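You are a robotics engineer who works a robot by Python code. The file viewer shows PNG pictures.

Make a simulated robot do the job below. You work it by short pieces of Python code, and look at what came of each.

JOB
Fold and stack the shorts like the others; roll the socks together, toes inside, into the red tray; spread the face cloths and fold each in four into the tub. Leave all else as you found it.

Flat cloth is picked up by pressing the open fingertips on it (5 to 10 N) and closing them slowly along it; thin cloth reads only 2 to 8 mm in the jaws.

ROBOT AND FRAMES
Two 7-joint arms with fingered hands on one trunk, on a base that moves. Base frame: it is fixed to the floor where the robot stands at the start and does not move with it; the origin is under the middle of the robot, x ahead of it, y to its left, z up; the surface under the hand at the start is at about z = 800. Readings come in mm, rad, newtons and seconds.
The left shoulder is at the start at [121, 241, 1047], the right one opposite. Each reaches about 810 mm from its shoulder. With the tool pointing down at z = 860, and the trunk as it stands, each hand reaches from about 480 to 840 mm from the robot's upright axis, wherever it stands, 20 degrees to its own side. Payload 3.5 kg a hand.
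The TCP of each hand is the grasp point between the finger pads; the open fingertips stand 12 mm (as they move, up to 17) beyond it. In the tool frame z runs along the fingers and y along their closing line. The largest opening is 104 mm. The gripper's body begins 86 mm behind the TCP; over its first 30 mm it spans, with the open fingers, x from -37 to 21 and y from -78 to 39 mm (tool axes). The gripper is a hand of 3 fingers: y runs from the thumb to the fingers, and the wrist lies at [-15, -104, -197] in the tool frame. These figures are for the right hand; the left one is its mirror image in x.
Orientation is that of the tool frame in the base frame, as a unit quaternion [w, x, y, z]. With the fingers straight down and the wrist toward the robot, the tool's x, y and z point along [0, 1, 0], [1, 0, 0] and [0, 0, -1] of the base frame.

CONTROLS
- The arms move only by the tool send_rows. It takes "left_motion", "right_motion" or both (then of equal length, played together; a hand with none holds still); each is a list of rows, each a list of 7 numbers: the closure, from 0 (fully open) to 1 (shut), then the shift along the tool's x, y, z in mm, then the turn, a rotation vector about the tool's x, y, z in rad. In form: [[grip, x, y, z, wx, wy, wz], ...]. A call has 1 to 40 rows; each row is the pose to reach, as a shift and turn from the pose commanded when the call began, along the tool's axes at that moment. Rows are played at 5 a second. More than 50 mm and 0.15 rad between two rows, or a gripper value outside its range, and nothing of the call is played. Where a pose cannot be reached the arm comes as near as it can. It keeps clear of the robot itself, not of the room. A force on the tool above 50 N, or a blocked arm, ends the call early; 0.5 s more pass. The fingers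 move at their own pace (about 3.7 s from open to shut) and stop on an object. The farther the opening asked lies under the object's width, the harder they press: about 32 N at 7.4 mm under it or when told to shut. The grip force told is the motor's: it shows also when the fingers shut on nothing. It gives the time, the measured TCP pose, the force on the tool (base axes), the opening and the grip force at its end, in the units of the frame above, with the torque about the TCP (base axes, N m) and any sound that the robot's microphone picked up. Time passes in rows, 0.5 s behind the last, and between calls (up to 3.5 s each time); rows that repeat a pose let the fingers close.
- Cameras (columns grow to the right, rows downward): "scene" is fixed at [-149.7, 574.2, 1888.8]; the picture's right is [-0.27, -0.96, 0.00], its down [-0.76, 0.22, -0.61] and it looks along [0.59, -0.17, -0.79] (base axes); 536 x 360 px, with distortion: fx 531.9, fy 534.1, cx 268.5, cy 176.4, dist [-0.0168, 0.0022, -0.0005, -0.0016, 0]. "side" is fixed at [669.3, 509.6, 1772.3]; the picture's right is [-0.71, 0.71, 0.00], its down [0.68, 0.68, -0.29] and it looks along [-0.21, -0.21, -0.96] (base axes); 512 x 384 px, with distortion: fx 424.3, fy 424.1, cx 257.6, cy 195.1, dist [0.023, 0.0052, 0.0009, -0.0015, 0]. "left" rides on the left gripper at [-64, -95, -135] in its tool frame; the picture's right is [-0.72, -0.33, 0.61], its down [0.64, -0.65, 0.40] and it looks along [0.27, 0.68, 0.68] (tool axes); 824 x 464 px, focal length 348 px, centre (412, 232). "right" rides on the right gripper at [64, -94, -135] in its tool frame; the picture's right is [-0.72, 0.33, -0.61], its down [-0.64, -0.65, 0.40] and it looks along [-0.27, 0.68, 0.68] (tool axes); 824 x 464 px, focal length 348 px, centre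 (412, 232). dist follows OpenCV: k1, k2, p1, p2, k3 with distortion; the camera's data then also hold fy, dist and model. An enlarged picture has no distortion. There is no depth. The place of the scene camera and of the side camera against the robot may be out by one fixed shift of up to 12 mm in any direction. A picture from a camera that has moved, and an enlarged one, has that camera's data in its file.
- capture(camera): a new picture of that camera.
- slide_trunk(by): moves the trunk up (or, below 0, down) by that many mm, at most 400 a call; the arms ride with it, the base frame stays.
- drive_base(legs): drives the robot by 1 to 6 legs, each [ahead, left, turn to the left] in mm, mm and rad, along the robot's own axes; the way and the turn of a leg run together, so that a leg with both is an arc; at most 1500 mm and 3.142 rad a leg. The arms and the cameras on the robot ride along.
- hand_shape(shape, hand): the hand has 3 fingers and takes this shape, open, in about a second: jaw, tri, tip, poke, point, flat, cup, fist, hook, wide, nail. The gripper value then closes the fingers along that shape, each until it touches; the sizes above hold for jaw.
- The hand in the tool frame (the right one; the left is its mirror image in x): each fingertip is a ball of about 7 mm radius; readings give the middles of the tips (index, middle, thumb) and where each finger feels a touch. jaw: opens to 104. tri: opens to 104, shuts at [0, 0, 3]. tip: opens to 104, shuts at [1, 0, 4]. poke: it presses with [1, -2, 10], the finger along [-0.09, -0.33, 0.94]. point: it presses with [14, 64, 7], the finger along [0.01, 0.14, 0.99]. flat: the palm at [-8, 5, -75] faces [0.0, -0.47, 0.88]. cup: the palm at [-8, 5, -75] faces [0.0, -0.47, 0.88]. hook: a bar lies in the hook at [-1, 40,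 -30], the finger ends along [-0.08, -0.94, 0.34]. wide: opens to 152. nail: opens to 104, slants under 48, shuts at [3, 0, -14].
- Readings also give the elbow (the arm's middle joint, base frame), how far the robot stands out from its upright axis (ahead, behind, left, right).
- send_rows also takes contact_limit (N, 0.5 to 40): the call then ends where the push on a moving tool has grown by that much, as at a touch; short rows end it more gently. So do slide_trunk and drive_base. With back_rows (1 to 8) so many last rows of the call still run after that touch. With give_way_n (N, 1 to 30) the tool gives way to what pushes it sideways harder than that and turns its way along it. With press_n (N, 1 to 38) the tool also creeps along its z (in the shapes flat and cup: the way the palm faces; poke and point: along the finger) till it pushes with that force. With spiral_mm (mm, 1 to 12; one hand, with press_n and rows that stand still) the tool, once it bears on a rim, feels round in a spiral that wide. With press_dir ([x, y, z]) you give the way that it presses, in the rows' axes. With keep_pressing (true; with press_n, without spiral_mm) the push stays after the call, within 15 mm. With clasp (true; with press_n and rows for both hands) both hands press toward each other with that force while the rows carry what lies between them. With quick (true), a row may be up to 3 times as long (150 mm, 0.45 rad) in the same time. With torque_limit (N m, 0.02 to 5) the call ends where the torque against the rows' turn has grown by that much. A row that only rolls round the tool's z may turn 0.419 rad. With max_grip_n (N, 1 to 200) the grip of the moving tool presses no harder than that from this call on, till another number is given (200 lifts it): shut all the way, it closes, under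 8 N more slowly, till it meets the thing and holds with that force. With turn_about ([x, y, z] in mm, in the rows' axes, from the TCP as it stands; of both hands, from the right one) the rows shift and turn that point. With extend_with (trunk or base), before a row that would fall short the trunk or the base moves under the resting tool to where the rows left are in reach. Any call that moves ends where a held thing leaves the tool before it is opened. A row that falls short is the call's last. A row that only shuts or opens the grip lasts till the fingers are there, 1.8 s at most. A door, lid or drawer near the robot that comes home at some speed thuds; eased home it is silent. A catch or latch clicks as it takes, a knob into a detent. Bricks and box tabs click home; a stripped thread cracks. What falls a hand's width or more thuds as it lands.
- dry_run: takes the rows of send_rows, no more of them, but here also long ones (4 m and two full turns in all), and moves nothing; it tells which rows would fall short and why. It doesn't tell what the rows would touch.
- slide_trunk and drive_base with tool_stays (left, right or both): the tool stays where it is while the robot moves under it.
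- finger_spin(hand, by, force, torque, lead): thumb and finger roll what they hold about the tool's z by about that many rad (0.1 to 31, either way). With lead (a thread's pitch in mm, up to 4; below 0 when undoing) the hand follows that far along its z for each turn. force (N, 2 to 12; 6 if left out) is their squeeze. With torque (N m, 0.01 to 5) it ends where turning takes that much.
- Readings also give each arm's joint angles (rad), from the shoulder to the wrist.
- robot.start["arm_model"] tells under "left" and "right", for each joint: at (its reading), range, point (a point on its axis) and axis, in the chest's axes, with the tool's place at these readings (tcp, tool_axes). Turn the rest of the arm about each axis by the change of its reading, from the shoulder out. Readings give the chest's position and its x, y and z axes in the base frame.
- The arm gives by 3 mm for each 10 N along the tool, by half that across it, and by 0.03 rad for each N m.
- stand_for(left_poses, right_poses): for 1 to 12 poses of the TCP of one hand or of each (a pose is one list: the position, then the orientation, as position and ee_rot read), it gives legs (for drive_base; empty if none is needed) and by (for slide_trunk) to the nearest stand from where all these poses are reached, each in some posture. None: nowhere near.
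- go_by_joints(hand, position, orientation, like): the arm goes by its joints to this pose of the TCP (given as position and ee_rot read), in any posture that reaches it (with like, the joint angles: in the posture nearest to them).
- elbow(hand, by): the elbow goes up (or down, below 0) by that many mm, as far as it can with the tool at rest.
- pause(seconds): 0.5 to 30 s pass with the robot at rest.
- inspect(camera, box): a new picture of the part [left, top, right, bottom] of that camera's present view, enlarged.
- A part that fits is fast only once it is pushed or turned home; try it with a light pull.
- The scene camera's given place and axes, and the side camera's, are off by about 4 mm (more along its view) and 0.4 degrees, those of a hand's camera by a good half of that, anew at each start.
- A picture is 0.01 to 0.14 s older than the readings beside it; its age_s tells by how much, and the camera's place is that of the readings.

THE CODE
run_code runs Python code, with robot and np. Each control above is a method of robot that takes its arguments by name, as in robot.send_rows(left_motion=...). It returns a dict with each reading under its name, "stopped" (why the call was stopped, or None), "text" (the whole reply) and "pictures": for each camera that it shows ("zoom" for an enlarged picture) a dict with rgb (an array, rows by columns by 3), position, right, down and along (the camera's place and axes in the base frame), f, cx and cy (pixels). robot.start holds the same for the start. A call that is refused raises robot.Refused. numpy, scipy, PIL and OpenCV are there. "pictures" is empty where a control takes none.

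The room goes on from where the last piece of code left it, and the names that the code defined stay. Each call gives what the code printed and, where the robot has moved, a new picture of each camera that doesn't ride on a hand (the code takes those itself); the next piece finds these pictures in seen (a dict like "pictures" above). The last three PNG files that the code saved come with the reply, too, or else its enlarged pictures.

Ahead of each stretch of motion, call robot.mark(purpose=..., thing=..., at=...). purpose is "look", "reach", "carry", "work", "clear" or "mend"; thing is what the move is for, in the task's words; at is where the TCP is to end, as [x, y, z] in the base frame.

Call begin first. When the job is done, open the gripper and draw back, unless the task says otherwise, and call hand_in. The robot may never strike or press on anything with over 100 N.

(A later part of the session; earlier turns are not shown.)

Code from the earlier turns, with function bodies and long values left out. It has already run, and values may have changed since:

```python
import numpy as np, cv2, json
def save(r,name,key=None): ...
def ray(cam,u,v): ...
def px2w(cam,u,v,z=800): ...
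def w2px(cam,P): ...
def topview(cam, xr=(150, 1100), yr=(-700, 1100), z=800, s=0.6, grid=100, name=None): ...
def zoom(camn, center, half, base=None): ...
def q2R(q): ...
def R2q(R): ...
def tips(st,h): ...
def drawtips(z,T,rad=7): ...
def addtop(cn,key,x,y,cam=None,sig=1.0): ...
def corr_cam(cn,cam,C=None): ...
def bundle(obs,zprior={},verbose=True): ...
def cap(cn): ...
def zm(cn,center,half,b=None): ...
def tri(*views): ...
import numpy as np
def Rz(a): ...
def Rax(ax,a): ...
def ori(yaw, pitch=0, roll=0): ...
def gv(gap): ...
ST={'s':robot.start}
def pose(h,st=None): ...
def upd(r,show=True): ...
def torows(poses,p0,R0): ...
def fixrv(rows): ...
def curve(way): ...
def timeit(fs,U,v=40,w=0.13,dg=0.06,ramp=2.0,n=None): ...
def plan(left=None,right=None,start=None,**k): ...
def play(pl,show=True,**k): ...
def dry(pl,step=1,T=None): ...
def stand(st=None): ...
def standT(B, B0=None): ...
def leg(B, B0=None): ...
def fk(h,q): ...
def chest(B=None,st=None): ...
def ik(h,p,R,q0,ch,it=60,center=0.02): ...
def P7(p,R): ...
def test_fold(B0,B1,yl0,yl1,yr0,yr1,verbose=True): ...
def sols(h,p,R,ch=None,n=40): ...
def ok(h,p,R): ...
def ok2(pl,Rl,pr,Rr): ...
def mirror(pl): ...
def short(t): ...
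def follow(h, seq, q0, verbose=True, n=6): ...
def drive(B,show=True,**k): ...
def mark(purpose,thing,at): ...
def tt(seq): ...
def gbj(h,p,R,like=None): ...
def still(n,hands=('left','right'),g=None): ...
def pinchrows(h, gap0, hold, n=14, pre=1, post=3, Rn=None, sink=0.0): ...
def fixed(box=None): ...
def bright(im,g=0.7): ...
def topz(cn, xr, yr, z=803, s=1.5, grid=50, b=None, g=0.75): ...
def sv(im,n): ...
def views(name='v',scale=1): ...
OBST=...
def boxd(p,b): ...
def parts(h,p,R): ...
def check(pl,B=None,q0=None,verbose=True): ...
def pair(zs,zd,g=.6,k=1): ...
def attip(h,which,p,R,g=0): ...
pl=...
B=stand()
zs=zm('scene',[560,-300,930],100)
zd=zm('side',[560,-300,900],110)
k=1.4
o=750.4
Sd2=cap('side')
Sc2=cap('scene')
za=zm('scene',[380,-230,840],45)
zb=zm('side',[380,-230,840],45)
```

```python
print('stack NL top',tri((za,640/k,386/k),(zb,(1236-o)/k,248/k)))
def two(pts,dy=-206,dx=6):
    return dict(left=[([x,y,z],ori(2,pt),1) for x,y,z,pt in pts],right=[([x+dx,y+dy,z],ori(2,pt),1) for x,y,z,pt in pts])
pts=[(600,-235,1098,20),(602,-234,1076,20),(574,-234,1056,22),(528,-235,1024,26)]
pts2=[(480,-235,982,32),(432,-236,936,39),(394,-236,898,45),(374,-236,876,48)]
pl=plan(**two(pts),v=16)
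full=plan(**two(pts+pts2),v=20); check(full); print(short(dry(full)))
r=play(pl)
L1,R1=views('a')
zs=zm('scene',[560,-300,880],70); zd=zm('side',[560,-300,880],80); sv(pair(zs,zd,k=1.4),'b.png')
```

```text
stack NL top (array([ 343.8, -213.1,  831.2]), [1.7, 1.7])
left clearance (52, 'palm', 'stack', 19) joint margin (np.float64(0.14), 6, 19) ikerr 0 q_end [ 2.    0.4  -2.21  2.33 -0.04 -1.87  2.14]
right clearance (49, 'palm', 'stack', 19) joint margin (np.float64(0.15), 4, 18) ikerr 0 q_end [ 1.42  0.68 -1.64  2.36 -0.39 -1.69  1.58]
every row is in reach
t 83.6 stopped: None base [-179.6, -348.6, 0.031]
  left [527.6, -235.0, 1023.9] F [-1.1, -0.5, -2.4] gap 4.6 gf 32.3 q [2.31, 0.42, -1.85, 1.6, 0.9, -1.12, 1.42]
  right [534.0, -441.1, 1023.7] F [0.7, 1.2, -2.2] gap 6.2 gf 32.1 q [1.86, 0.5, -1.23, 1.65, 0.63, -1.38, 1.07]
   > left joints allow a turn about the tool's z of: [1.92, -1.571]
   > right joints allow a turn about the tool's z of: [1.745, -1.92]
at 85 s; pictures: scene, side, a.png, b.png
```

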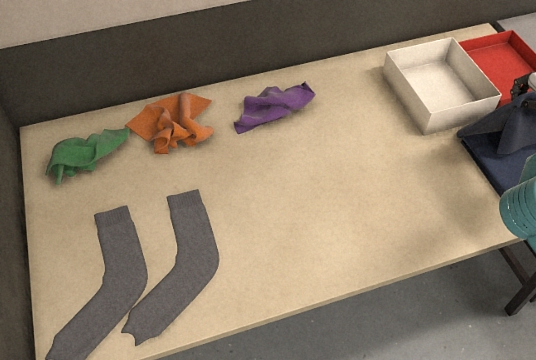

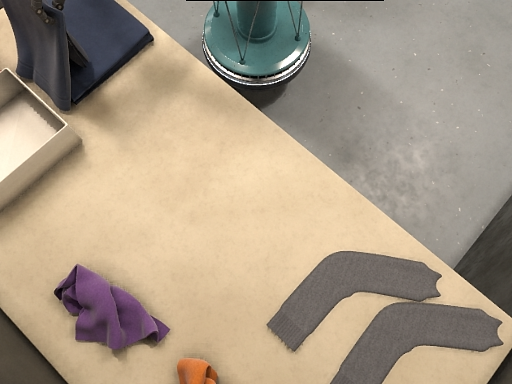

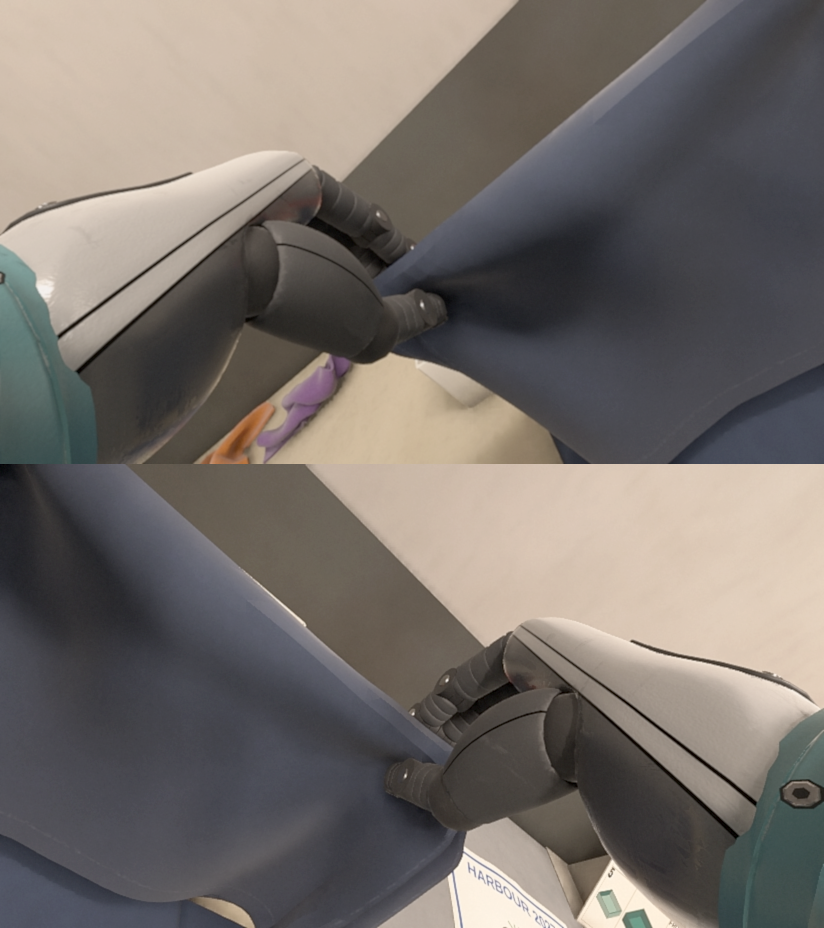

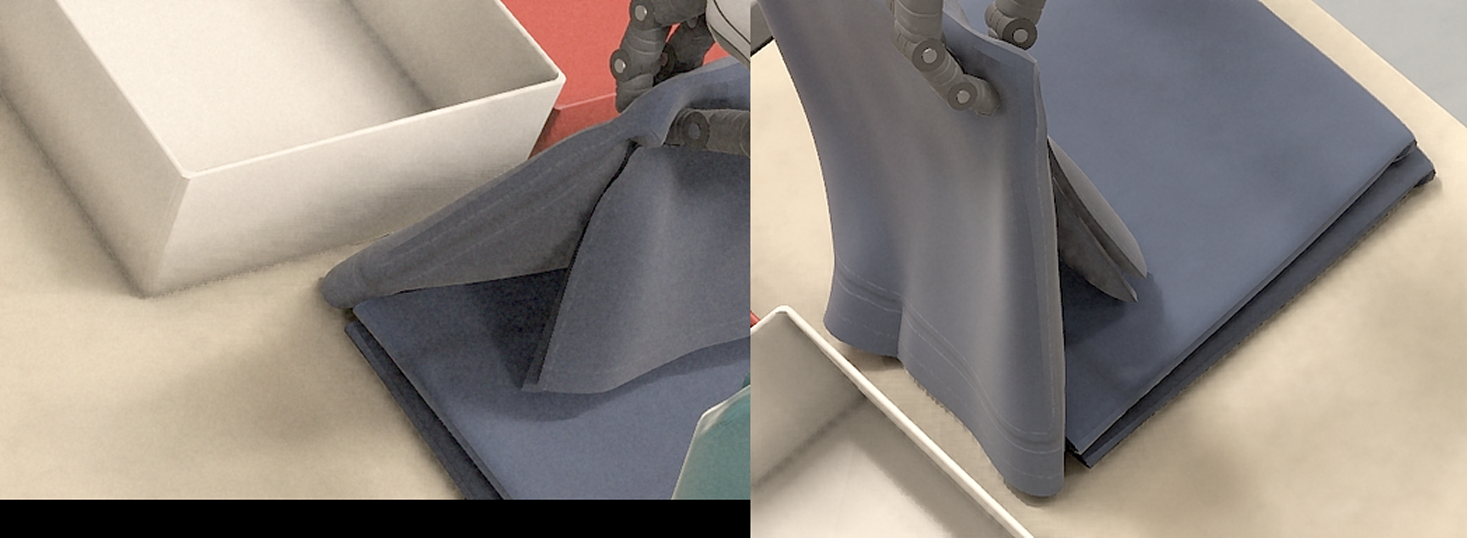

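```python
print('hem inner',tri((zs,527/k,388/k),(zd,(1137-o)/k,302/k)))
print('waist',tri((zs,322/k,292/k),(zd,(1055-o)/k,493/k)))
pts=[(560,-235,1027,26),(582,-235,1022,26),(578,-235,1012,27),(548,-235,1001,28),(505,-235,974,32),(470,-236,944,36)]
pl=plan(**two(pts),v=14); print(len(pl['left']),short(dry(pl)))
r=play(pl)
L1,R1=views('a')
zs=zm('scene',[520,-300,860],70); zd=zm('side',[520,-300,860],80); sv(pair(zs,zd,k=1.4),'b.png')
```

```text
hem inner (array([ 527.5, -239.8,  835.7]), [0.8, 0.8])
waist (array([ 633.4, -196.1,  806.4]), [0.5, 0.5])
16 every row is in reach
t 88.3 stopped: None base [-179.6, -348.6, 0.031]
  left [470.6, -236.3, 943.7] F [-1.1, -0.3, -1.3] gap 4.6 gf 32.3 q [2.18, 0.5, -1.96, 2.01, 0.4, -1.35, 1.85]
  right [475.8, -442.4, 944.9] F [0.8, 1.4, -2.1] gap 6.2 gf 31.8 q [1.65, 0.64, -1.35, 2.06, 0.22, -1.44, 1.36]
   > left joints allow a turn about the tool's z of: [1.222, -1.571]
   > right joints allow a turn about the tool's z of: [1.745, -4.189]
at 89 s; pictures: scene, side, a.png, b.png
```

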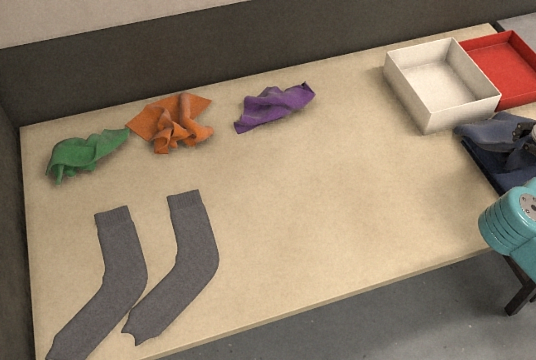

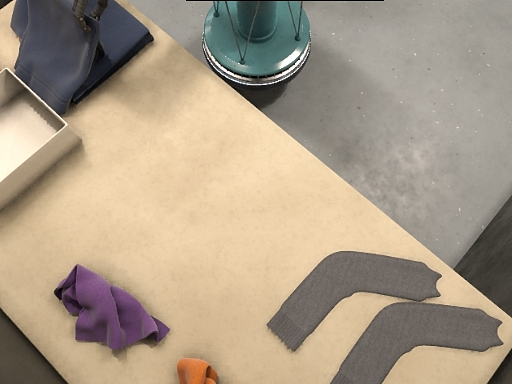

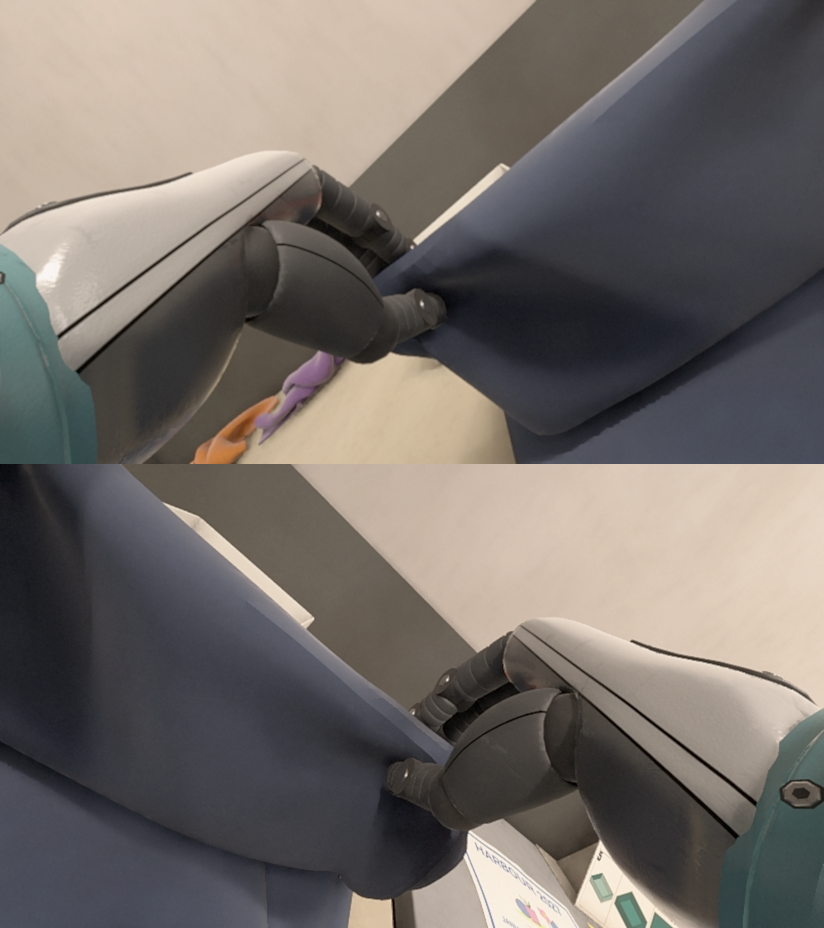

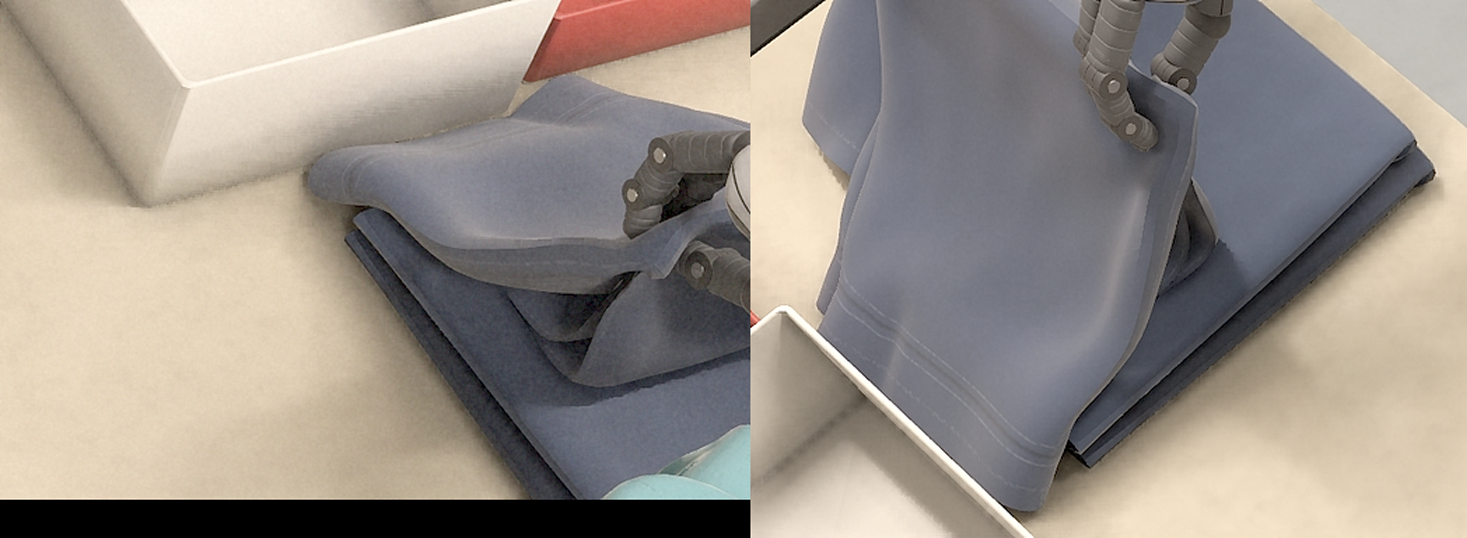

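```python
pts=[(430,-237,913,41),(396,-238,886,46),(376,-239,868,48)]
pl=plan(**two(pts),v=16); print(len(pl['left']),short(dry(pl)))
r=play(pl)
L1,R1=views('a')
zs=zm('scene',[480,-300,860],70); zd=zm('side',[480,-300,860],80); sv(pair(zs,zd,k=1.4),'b.png')
sv(topz('side',(280,700),(-560,-130),z=840,s=2),'c.png')
```

```text
10 every row is in reach
t 91.1 stopped: None base [-179.6, -348.6, 0.031]
  left [376.3, -239.3, 867.5] F [-0.9, 0.1, -2.1] gap 4.6 gf 32.0 q [1.94, 0.41, -2.18, 2.3, -0.08, -1.87, 2.11]
  right [382.3, -445.4, 867.1] F [1.9, 1.8, -2.3] gap 6.2 gf 31.9 q [1.38, 0.7, -1.62, 2.35, -0.42, -1.66, 1.56]
   > left joints allow a turn about the tool's z of: [1.745, -0.175]
   > right joints allow a turn about the tool's z of: [1.571, -1.92]
at 91 s; pictures: scene, side, a.png, b.png, c.png
```

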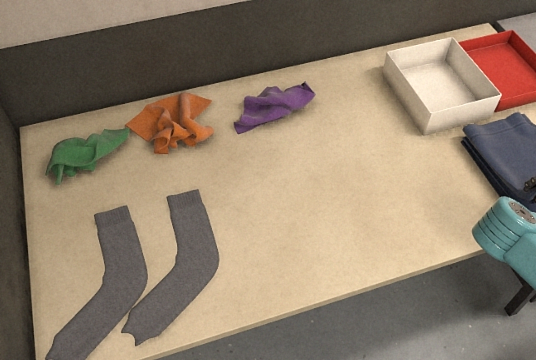

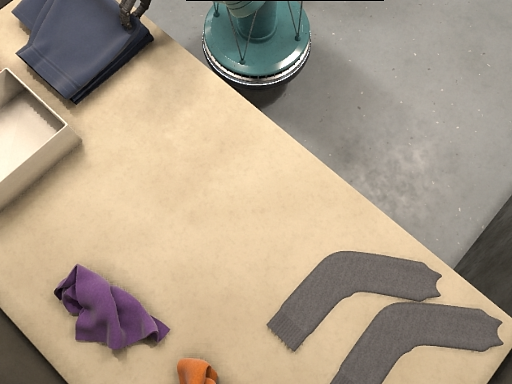

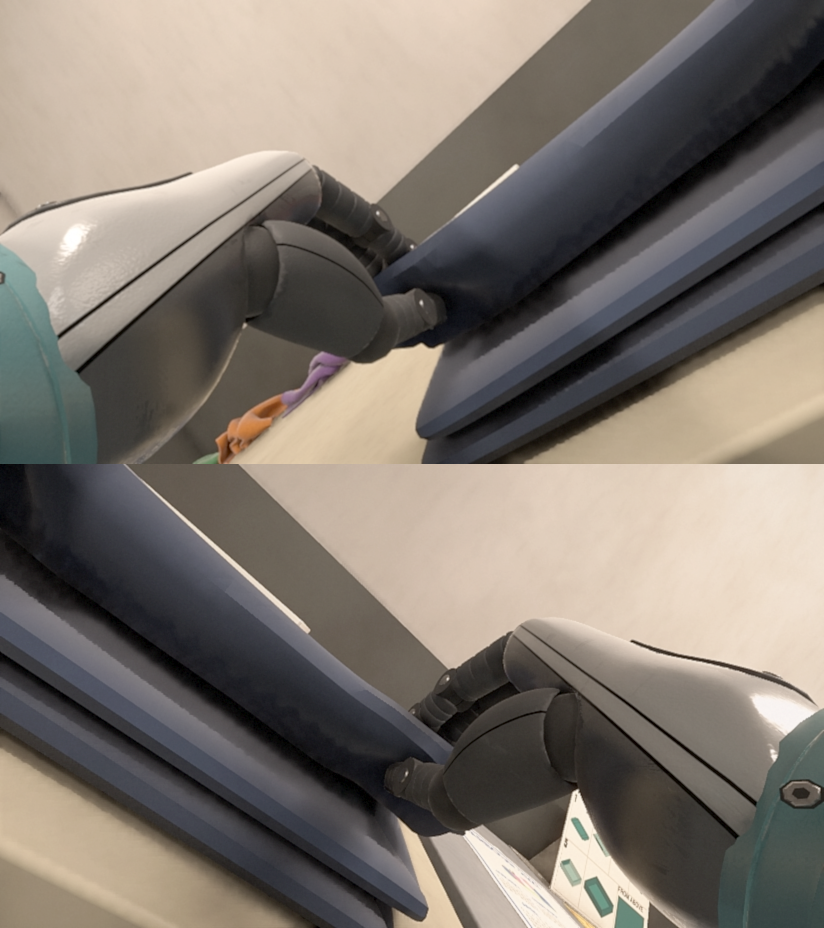

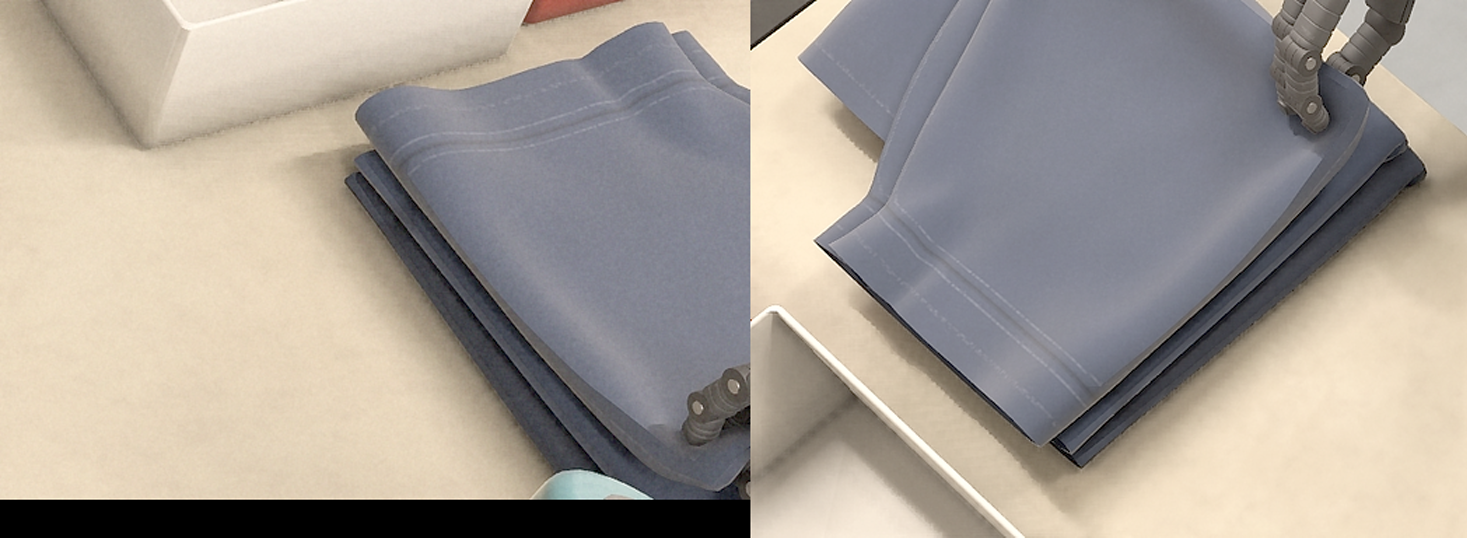

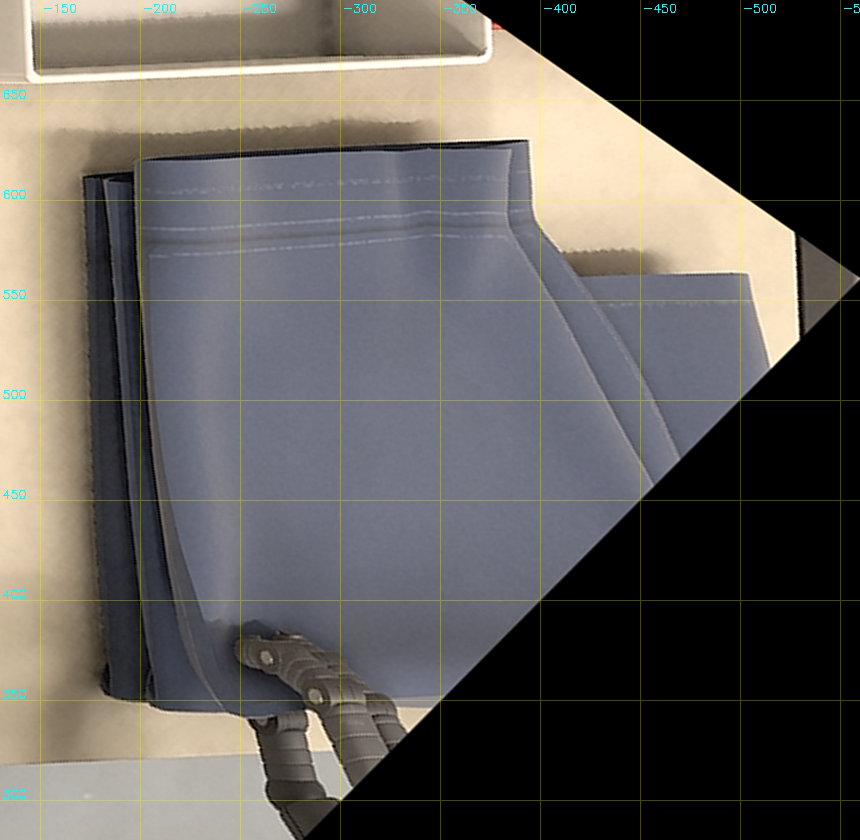

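```python
sv(topz('side',(240,700),(470,980),z=804,s=2,grid=50),'a.png'); sv(topz('scene',(240,700),(470,980),z=804,s=2,grid=50),'b.png')
z=zm('side',[330,800,804],60); sv(cv2.resize(bright(z['rgb'],.7),None,fx=2,fy=2,interpolation=cv2.INTER_CUBIC),'c.png')
Sd=cap('side'); print('wall foot',px2w(Sd,[455,512],[268,197],0).round())
```

```text
wall foot [[ -76.  923.    0.]
 [-495.  908.    0.]]
at 91 s; pictures: a.png, b.png, c.png
```

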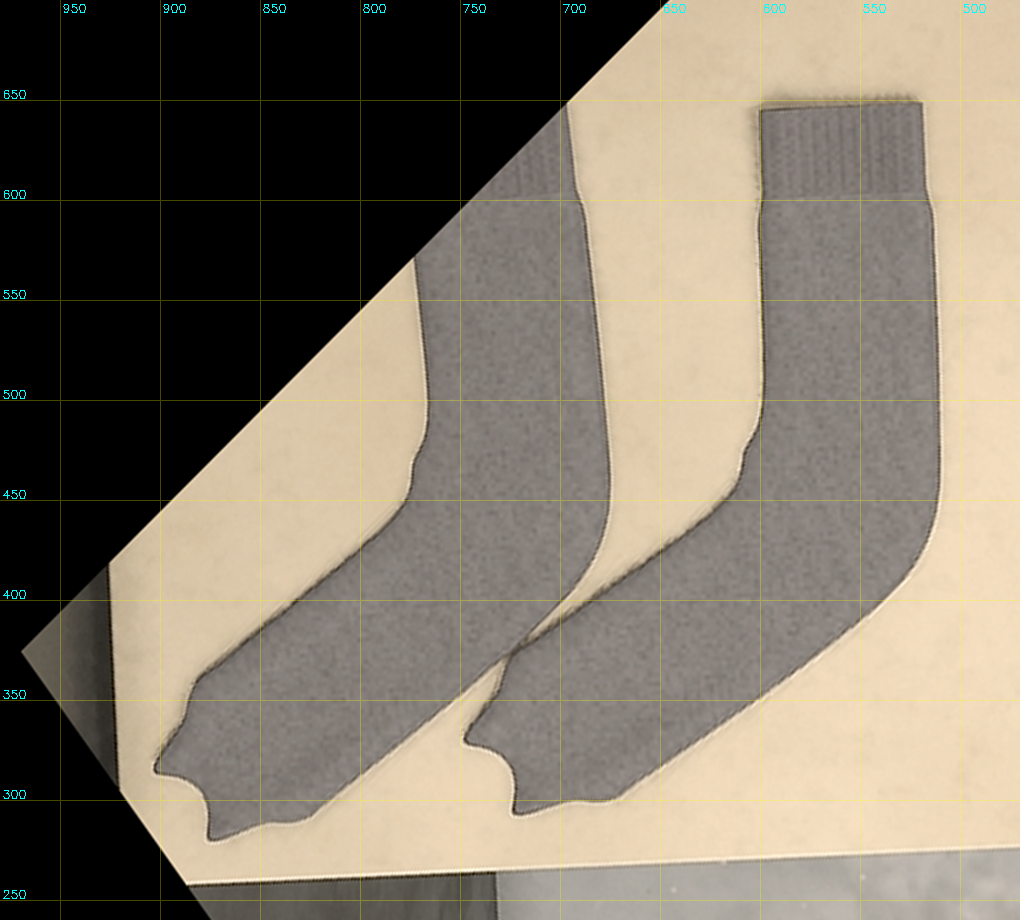

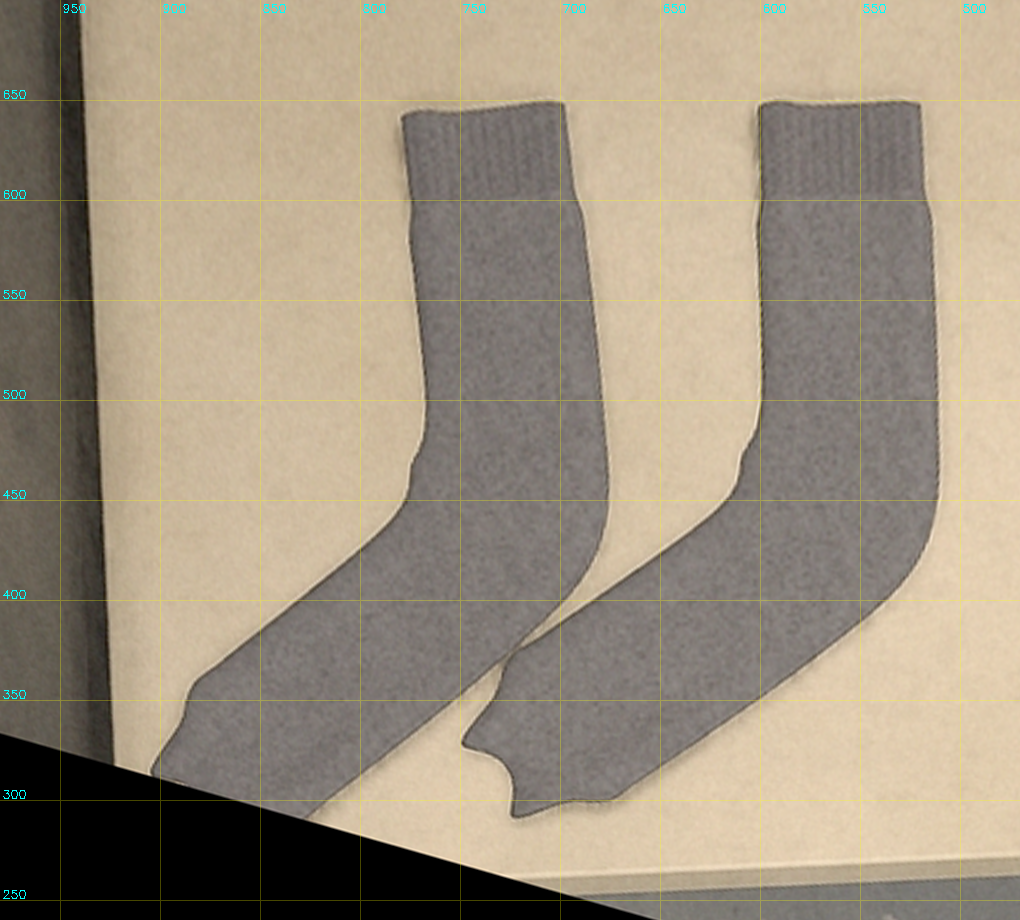

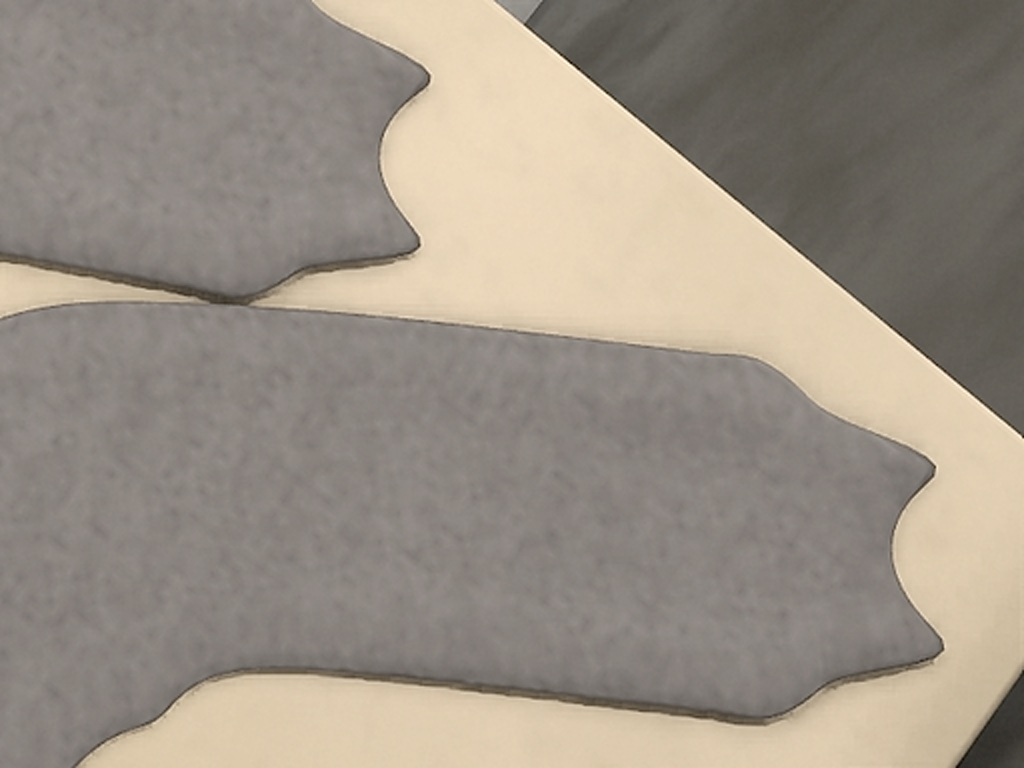

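```python
OBST['leftwall']=([-2000,926,0],[2000,1200,2500]); OBST['stack']=([338,-520,800],[622,-195,865])
def two(pts,dy=-206,dx=4):
    return dict(left=[([x,y,z],ori(2,pt),g) for x,y,z,pt,g in pts],right=[([x+dx,y+dy,z],ori(2,pt),g) for x,y,z,pt,g in pts])
r=play(plan(**two([(366,-238,860,48,1)]),v=8),show=False)
B4=np.array([-20,290,50.]); T4=standT(B4)
toeB=np.array([332,845,812.]); cuffB=np.array([606,735,812.]); RS=ori(68)
def rel(T,p,R,g): return (T[0]@np.array(p,float)+T[1],T[0]@R,g)
g45=gv(45)
w=two([(380,-238,876,48,g45),(338,-238,884,32,g45),(350,-236,945,12,g45)])
w['left'].append(rel(T4,toeB+[0,0,140],RS,g45)); w['right'].append(rel(T4,cuffB+[0,0,140],RS,g45))
pl=plan(**w,v=[20,20,25,40,40]); print(len(pl['left']),w['left'][-1][0],w['right'][-1][0]); check(pl); print(short(dry(pl)))
```

```text
21 [ 468.80327285 -241.35170974  952.        ] [ 569.31534856 -518.97253503  952.        ]
left clearance (31, 'palm', 'stack', 1) joint margin (np.float64(0.07), 4, 10) ikerr 0 q_end [ 2.1   0.32 -1.6   1.45  1.16 -1.56  1.43]
right clearance (28, 'palm', 'stack', 1) joint margin (np.float64(0.03), 4, 10) ikerr 3 q_end [ 1.8   0.41 -1.01  0.99  1.1  -1.34  0.16]
every row is in reach
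at 92 s; pictures: scene, side
```

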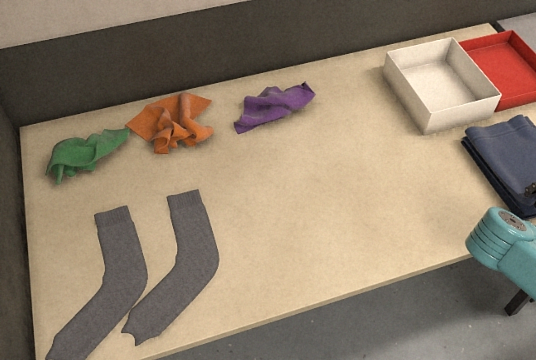

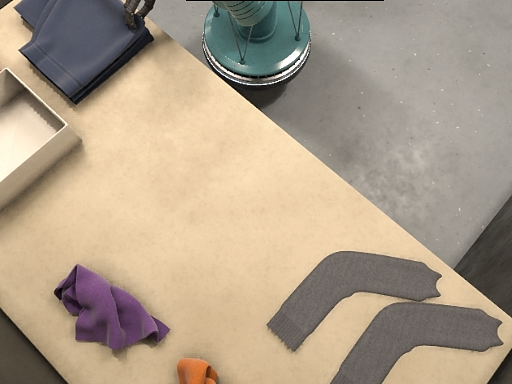

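```python
def arcstands(B,n=12,B0=None):
    B0=stand() if B0 is None else B0
    d,th=leg(B,B0); out=[]
    if abs(th)>1e-3:
        c,s=np.cos(-th/2),np.sin(-th/2); v=np.array([[c,-s],[s,c]])@d*(th/2)/np.sin(th/2)
    else: v=d
    for f in np.linspace(0,1,n+1)[1:]:
        t=th*f
        if abs(t)>1e-4:
            c,s=np.cos(t/2),np.sin(t/2); dd=np.array([[c,-s],[s,c]])@v*f*np.sin(t/2)/(t/2)
        else: dd=v*f
        w_=Rz(B0[2])@np.r_[dd,0]; out.append(np.array([B0[0]+w_[0],B0[1]+w_[1],B0[2]+np.degrees(t)]))
    return out
def checkdrive(B,poses=None,qs=None):
    worst=(1e9,); mx=-1e9
    for Bi in arcstands(B):
        R_,t_=standT(stand(),Bi); mx=max(mx,Bi[0]+0.043*Bi[1])
        for h in('left','right'):
            p,R=poses[h][:2] if poses else pose(h); q=qs[h] if qs else ST['s'][h+'_joint angles']
            c,A=chest(); pts=fk(h,q)[2]@A.T+c
            P=parts(h,p,R); P['elbow']=(pts[3],62); P['tcp']=(p,20)
            for k_,(c_,r_) in P.items():
                for o_,b_ in OBST.items(): worst=min(worst,(round(boxd(R_@c_+t_,b_)-r_),h,k_,o_))
    print('drive clearance',worst,'base x max (edge-corrected)',round(mx))
qq=check(pl,verbose=False); checkdrive(B4,{h:pl[h][-1] for h in pl},qq); print(np.round(arcstands(B4,6)))
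```

```text
drive clearance (40, 'right', 'tcp', 'tub') base x max (edge-corrected) 0
[[-116. -255.   10.]
 [ -67. -154.   18.]
 [ -32.  -46.   26.]
 [ -12.   65.   34.]
 [  -8.  178.   42.]
 [ -20.  290.   50.]]
at 92 s; pictures: none, as the robot has not moved
```

```python
mark('clear','shorts',[350,-236,945])
r=play(pl)
L1,R1=views('a')
zs=zm('scene',[480,-300,860],70); zd=zm('side',[480,-300,860],80); sv(pair(zs,zd,k=1.4),'b.png')
sv(topz('side',(280,700),(-560,-130),z=840,s=2),'c.png')
```

```text
t 97.1 stopped: None base [-179.6, -348.6, 0.031]
  left [468.4, -242.3, 951.6] F [-0.4, 0.1, -0.4] gap 44.9 gf 0.2 q [2.1, 0.31, -1.59, 1.45, 1.15, -1.57, 1.43]
  right [569.7, -519.9, 951.7] F [0.4, -0.3, -0.2] gap 44.2 gf 0.0 q [1.8, 0.42, -1.03, 0.98, 1.13, -1.33, 0.16]
   > left joints allow a turn about the tool's z of: [2.094, -1.047]
   > right joints allow a turn about the tool's z of: [1.222, -0.524]
at 97 s; pictures: scene, side, a.png, b.png, c.png
```

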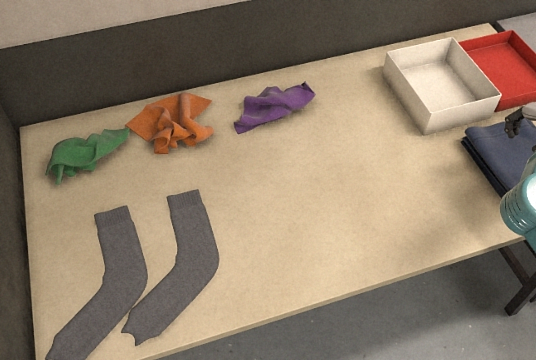

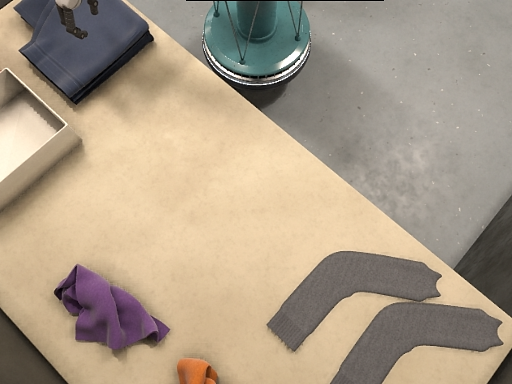

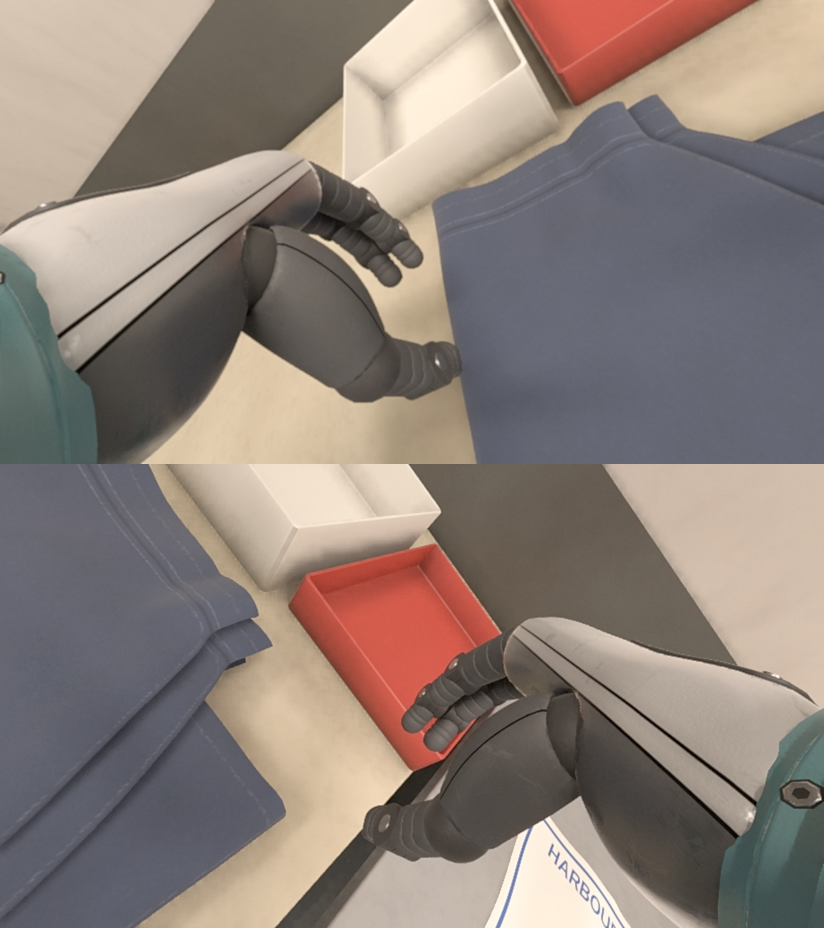

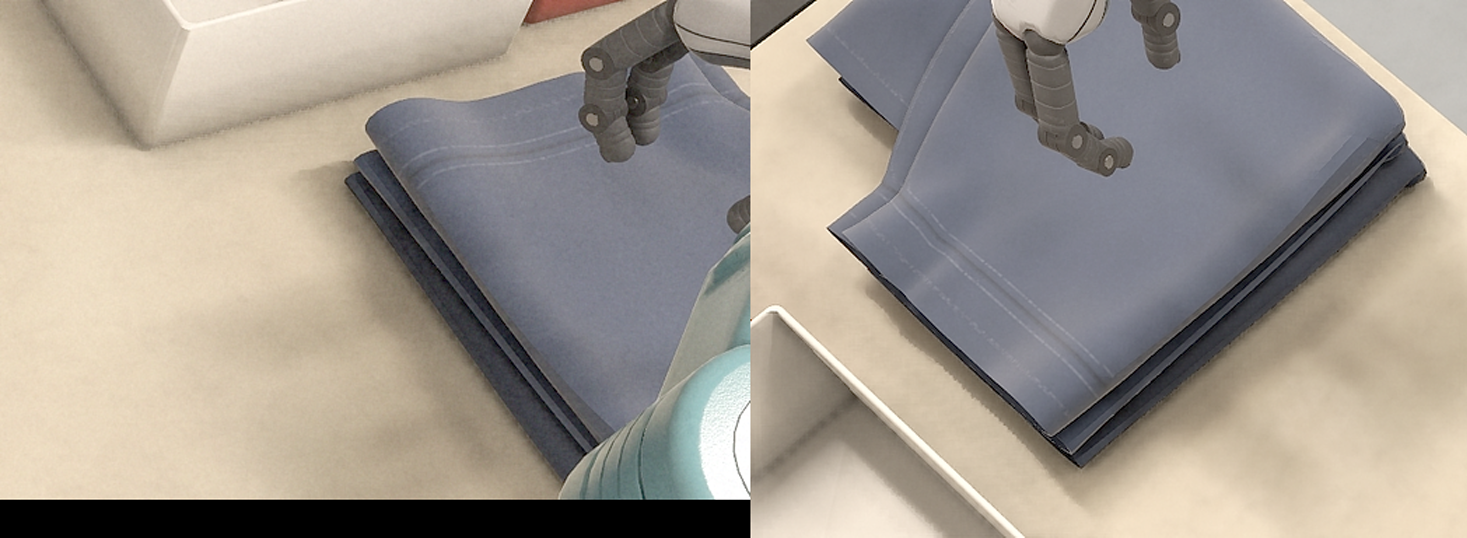

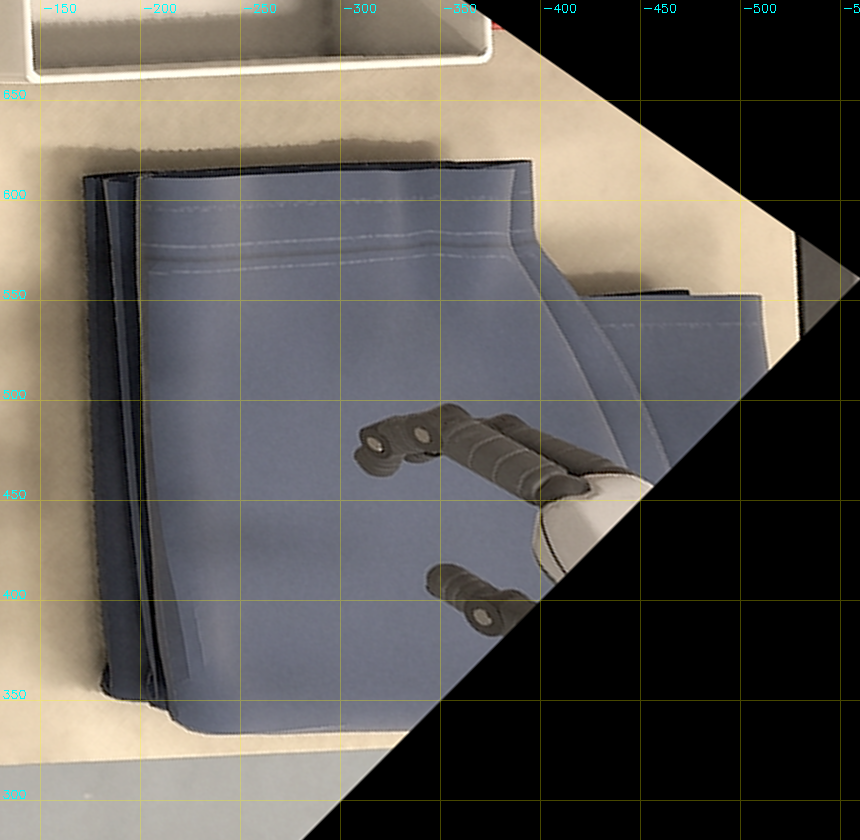

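```python
Lt,Rt=L1,R1
print('tray NL top',tri((Rt,305,575-464),(Lt,560,75)),'NL bot',tri((Rt,290,605-464),(Lt,574,104)))
print('tray FL top',px2w(Rt,437,543-464,845).round(),'NR bot',px2w(Rt,415,769-464,800).round())
print('tub NR top',tri((Rt,296,528-464),(Lt,526,65)), 'FR top',px2w(Rt,440,512-464,892).round(),'FL top',px2w(Lt,345,66,892).round())
mark('reach','socks (left sock, toe and cuff)',toeB)
r=drive(B4)
pl=plan(left=[(toeB+[0,0,45],ori(68,.7),g45)],right=[(cuffB+[0,0,45],ori(68,.7),g45)],v=30); check(pl)
r=play(pl)
L1,R1=views('a')
a=topview(L1,xr=(260,420),yr=(770,930),z=804,s=3.5,grid=20); b=topview(R1,xr=(530,690),yr=(660,820),z=804,s=3.5,grid=20); sv(np.hstack([a,b]),'b.png')
```

```text
tray NL top (array([ 688.5, -343.4,  847. ]), [1.4, 1.4]) NL bot (array([ 692.9, -344.4,  799.7]), [0.0, 0.0])
tray FL top [ 961. -329.  845.] NR bot [ 705. -564.  800.]
tub NR top (array([ 673.1, -323.9,  887.4]), [0.8, 0.8]) FR top [ 924. -315.  892.] FL top [909. -99. 892.]
t 101.0 stopped: None base [-10.1, 287.4, 0.875]
  left [341.1, 839.6, 951.6] F [0.0, 0.2, -0.8] gap 44.9 gf 0.1 q [2.1, 0.31, -1.59, 1.45, 1.15, -1.57, 1.43]
  right [616.1, 731.2, 951.1] F [0.4, -0.1, -0.1] gap 44.2 gf 0.0 q [1.8, 0.42, -1.03, 0.99, 1.12, -1.33, 0.16]
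left clearance (55, 'palm', 'leftwall', 4) joint margin (np.float64(0.44), 6, 0) ikerr 0 q_end [ 1.95  0.37 -1.69  1.56  1.   -1.46  1.56]
right clearance (114, 'palm', 'table', 5) joint margin (np.float64(0.69), 6, 0) ikerr 0 q_end [ 1.61  0.47 -1.07  1.11  1.04 -1.17  0.25]
t 102.8 stopped: None base [-10.2, 287.7, 0.875]
  left [331.7, 845.0, 856.5] F [-0.1, -0.1, 0.0] gap 44.9 gf 0.1 q [1.94, 0.36, -1.69, 1.55, 1.0, -1.46, 1.56]
  right [605.9, 735.0, 857.0] F [0.6, 0.1, 0.5] gap 44.2 gf 0.0 q [1.61, 0.46, -1.05, 1.11, 1.03, -1.18, 0.25]
   > left joints allow a turn about the tool's z of: [2.094, -1.222]
   > right joints allow a turn about the tool's z of: [1.396, -0.698]
at 103 s; pictures: scene, side, a.png, b.png
```

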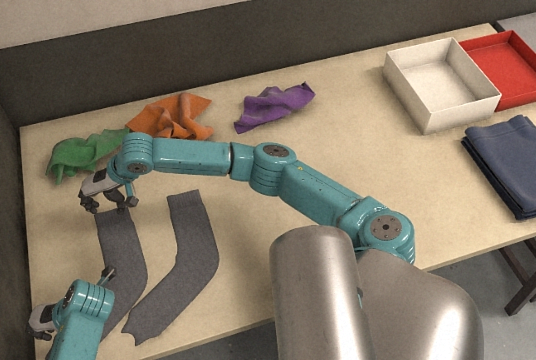

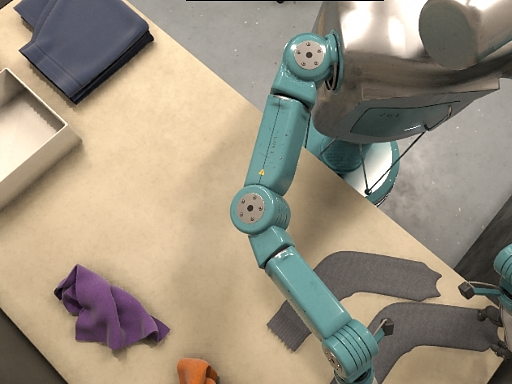

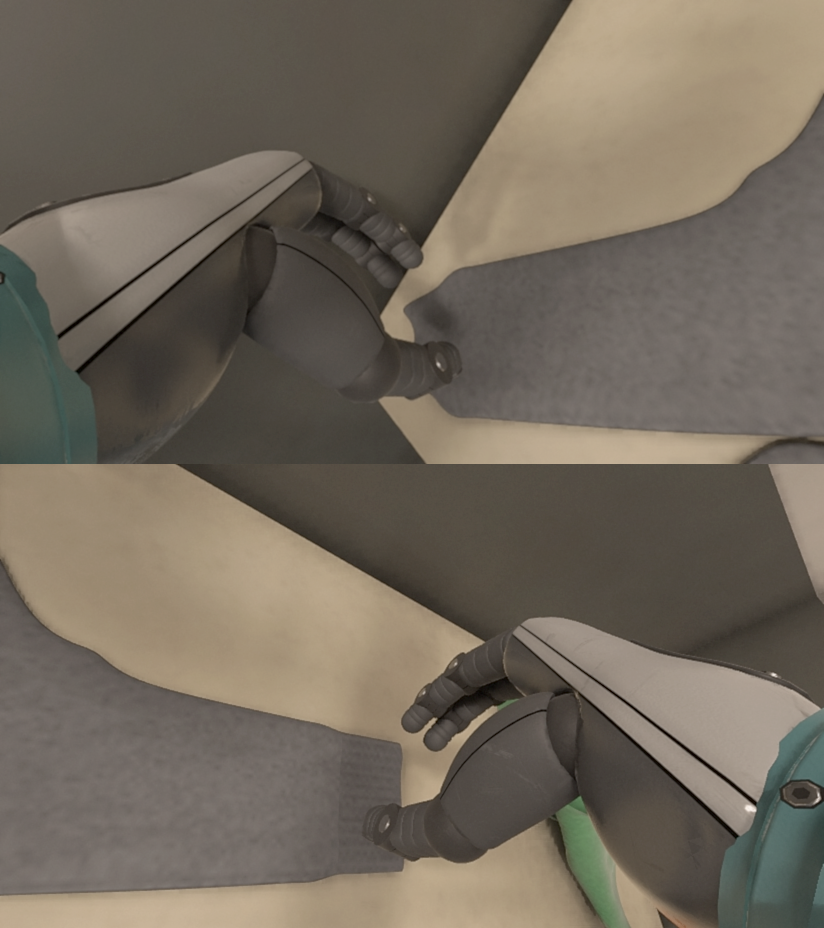

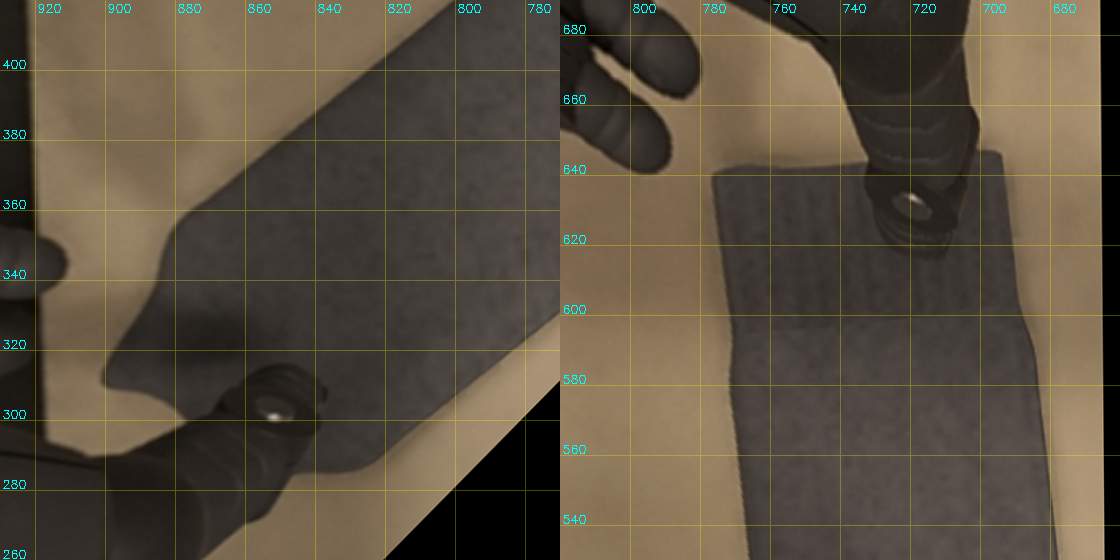

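```python
toeB=np.array([330,843,812.]); cuffB=np.array([606,733,812.]); RS=ori(68,1.2)
r=play(plan(left=[(toeB+[0,0,7],RS,g45)],right=[(cuffB+[0,0,7],RS,g45)],v=20),show=False)
r=play({h:pinchrows(h,45,0,n=10,pre=4,post=3) for h in('left','right')},press_n=7)
L1,R1=views('a')
sv(topz('side',(240,700),(470,980),z=804,s=2,grid=50),'b.png')
```

```text
t 110.3 stopped: None base [-10.2, 287.7, 0.875]
  left [330.7, 843.3, 812.0] F [-0.4, -0.2, 6.7] gap 4.4 gf 31.8 q [1.85, 0.37, -1.72, 1.57, 0.88, -1.41, 1.62]
  right [605.8, 734.4, 811.9] F [-0.4, 0.4, 8.4] gap 3.9 gf 31.9 q [1.51, 0.47, -1.06, 1.12, 0.98, -1.08, 0.25]
   > left joints allow a turn about the tool's z of: [2.269, -1.396]
   > right joints allow a turn about the tool's z of: [1.396, -0.698]
at 110 s; pictures: scene, side, a.png, b.png
```

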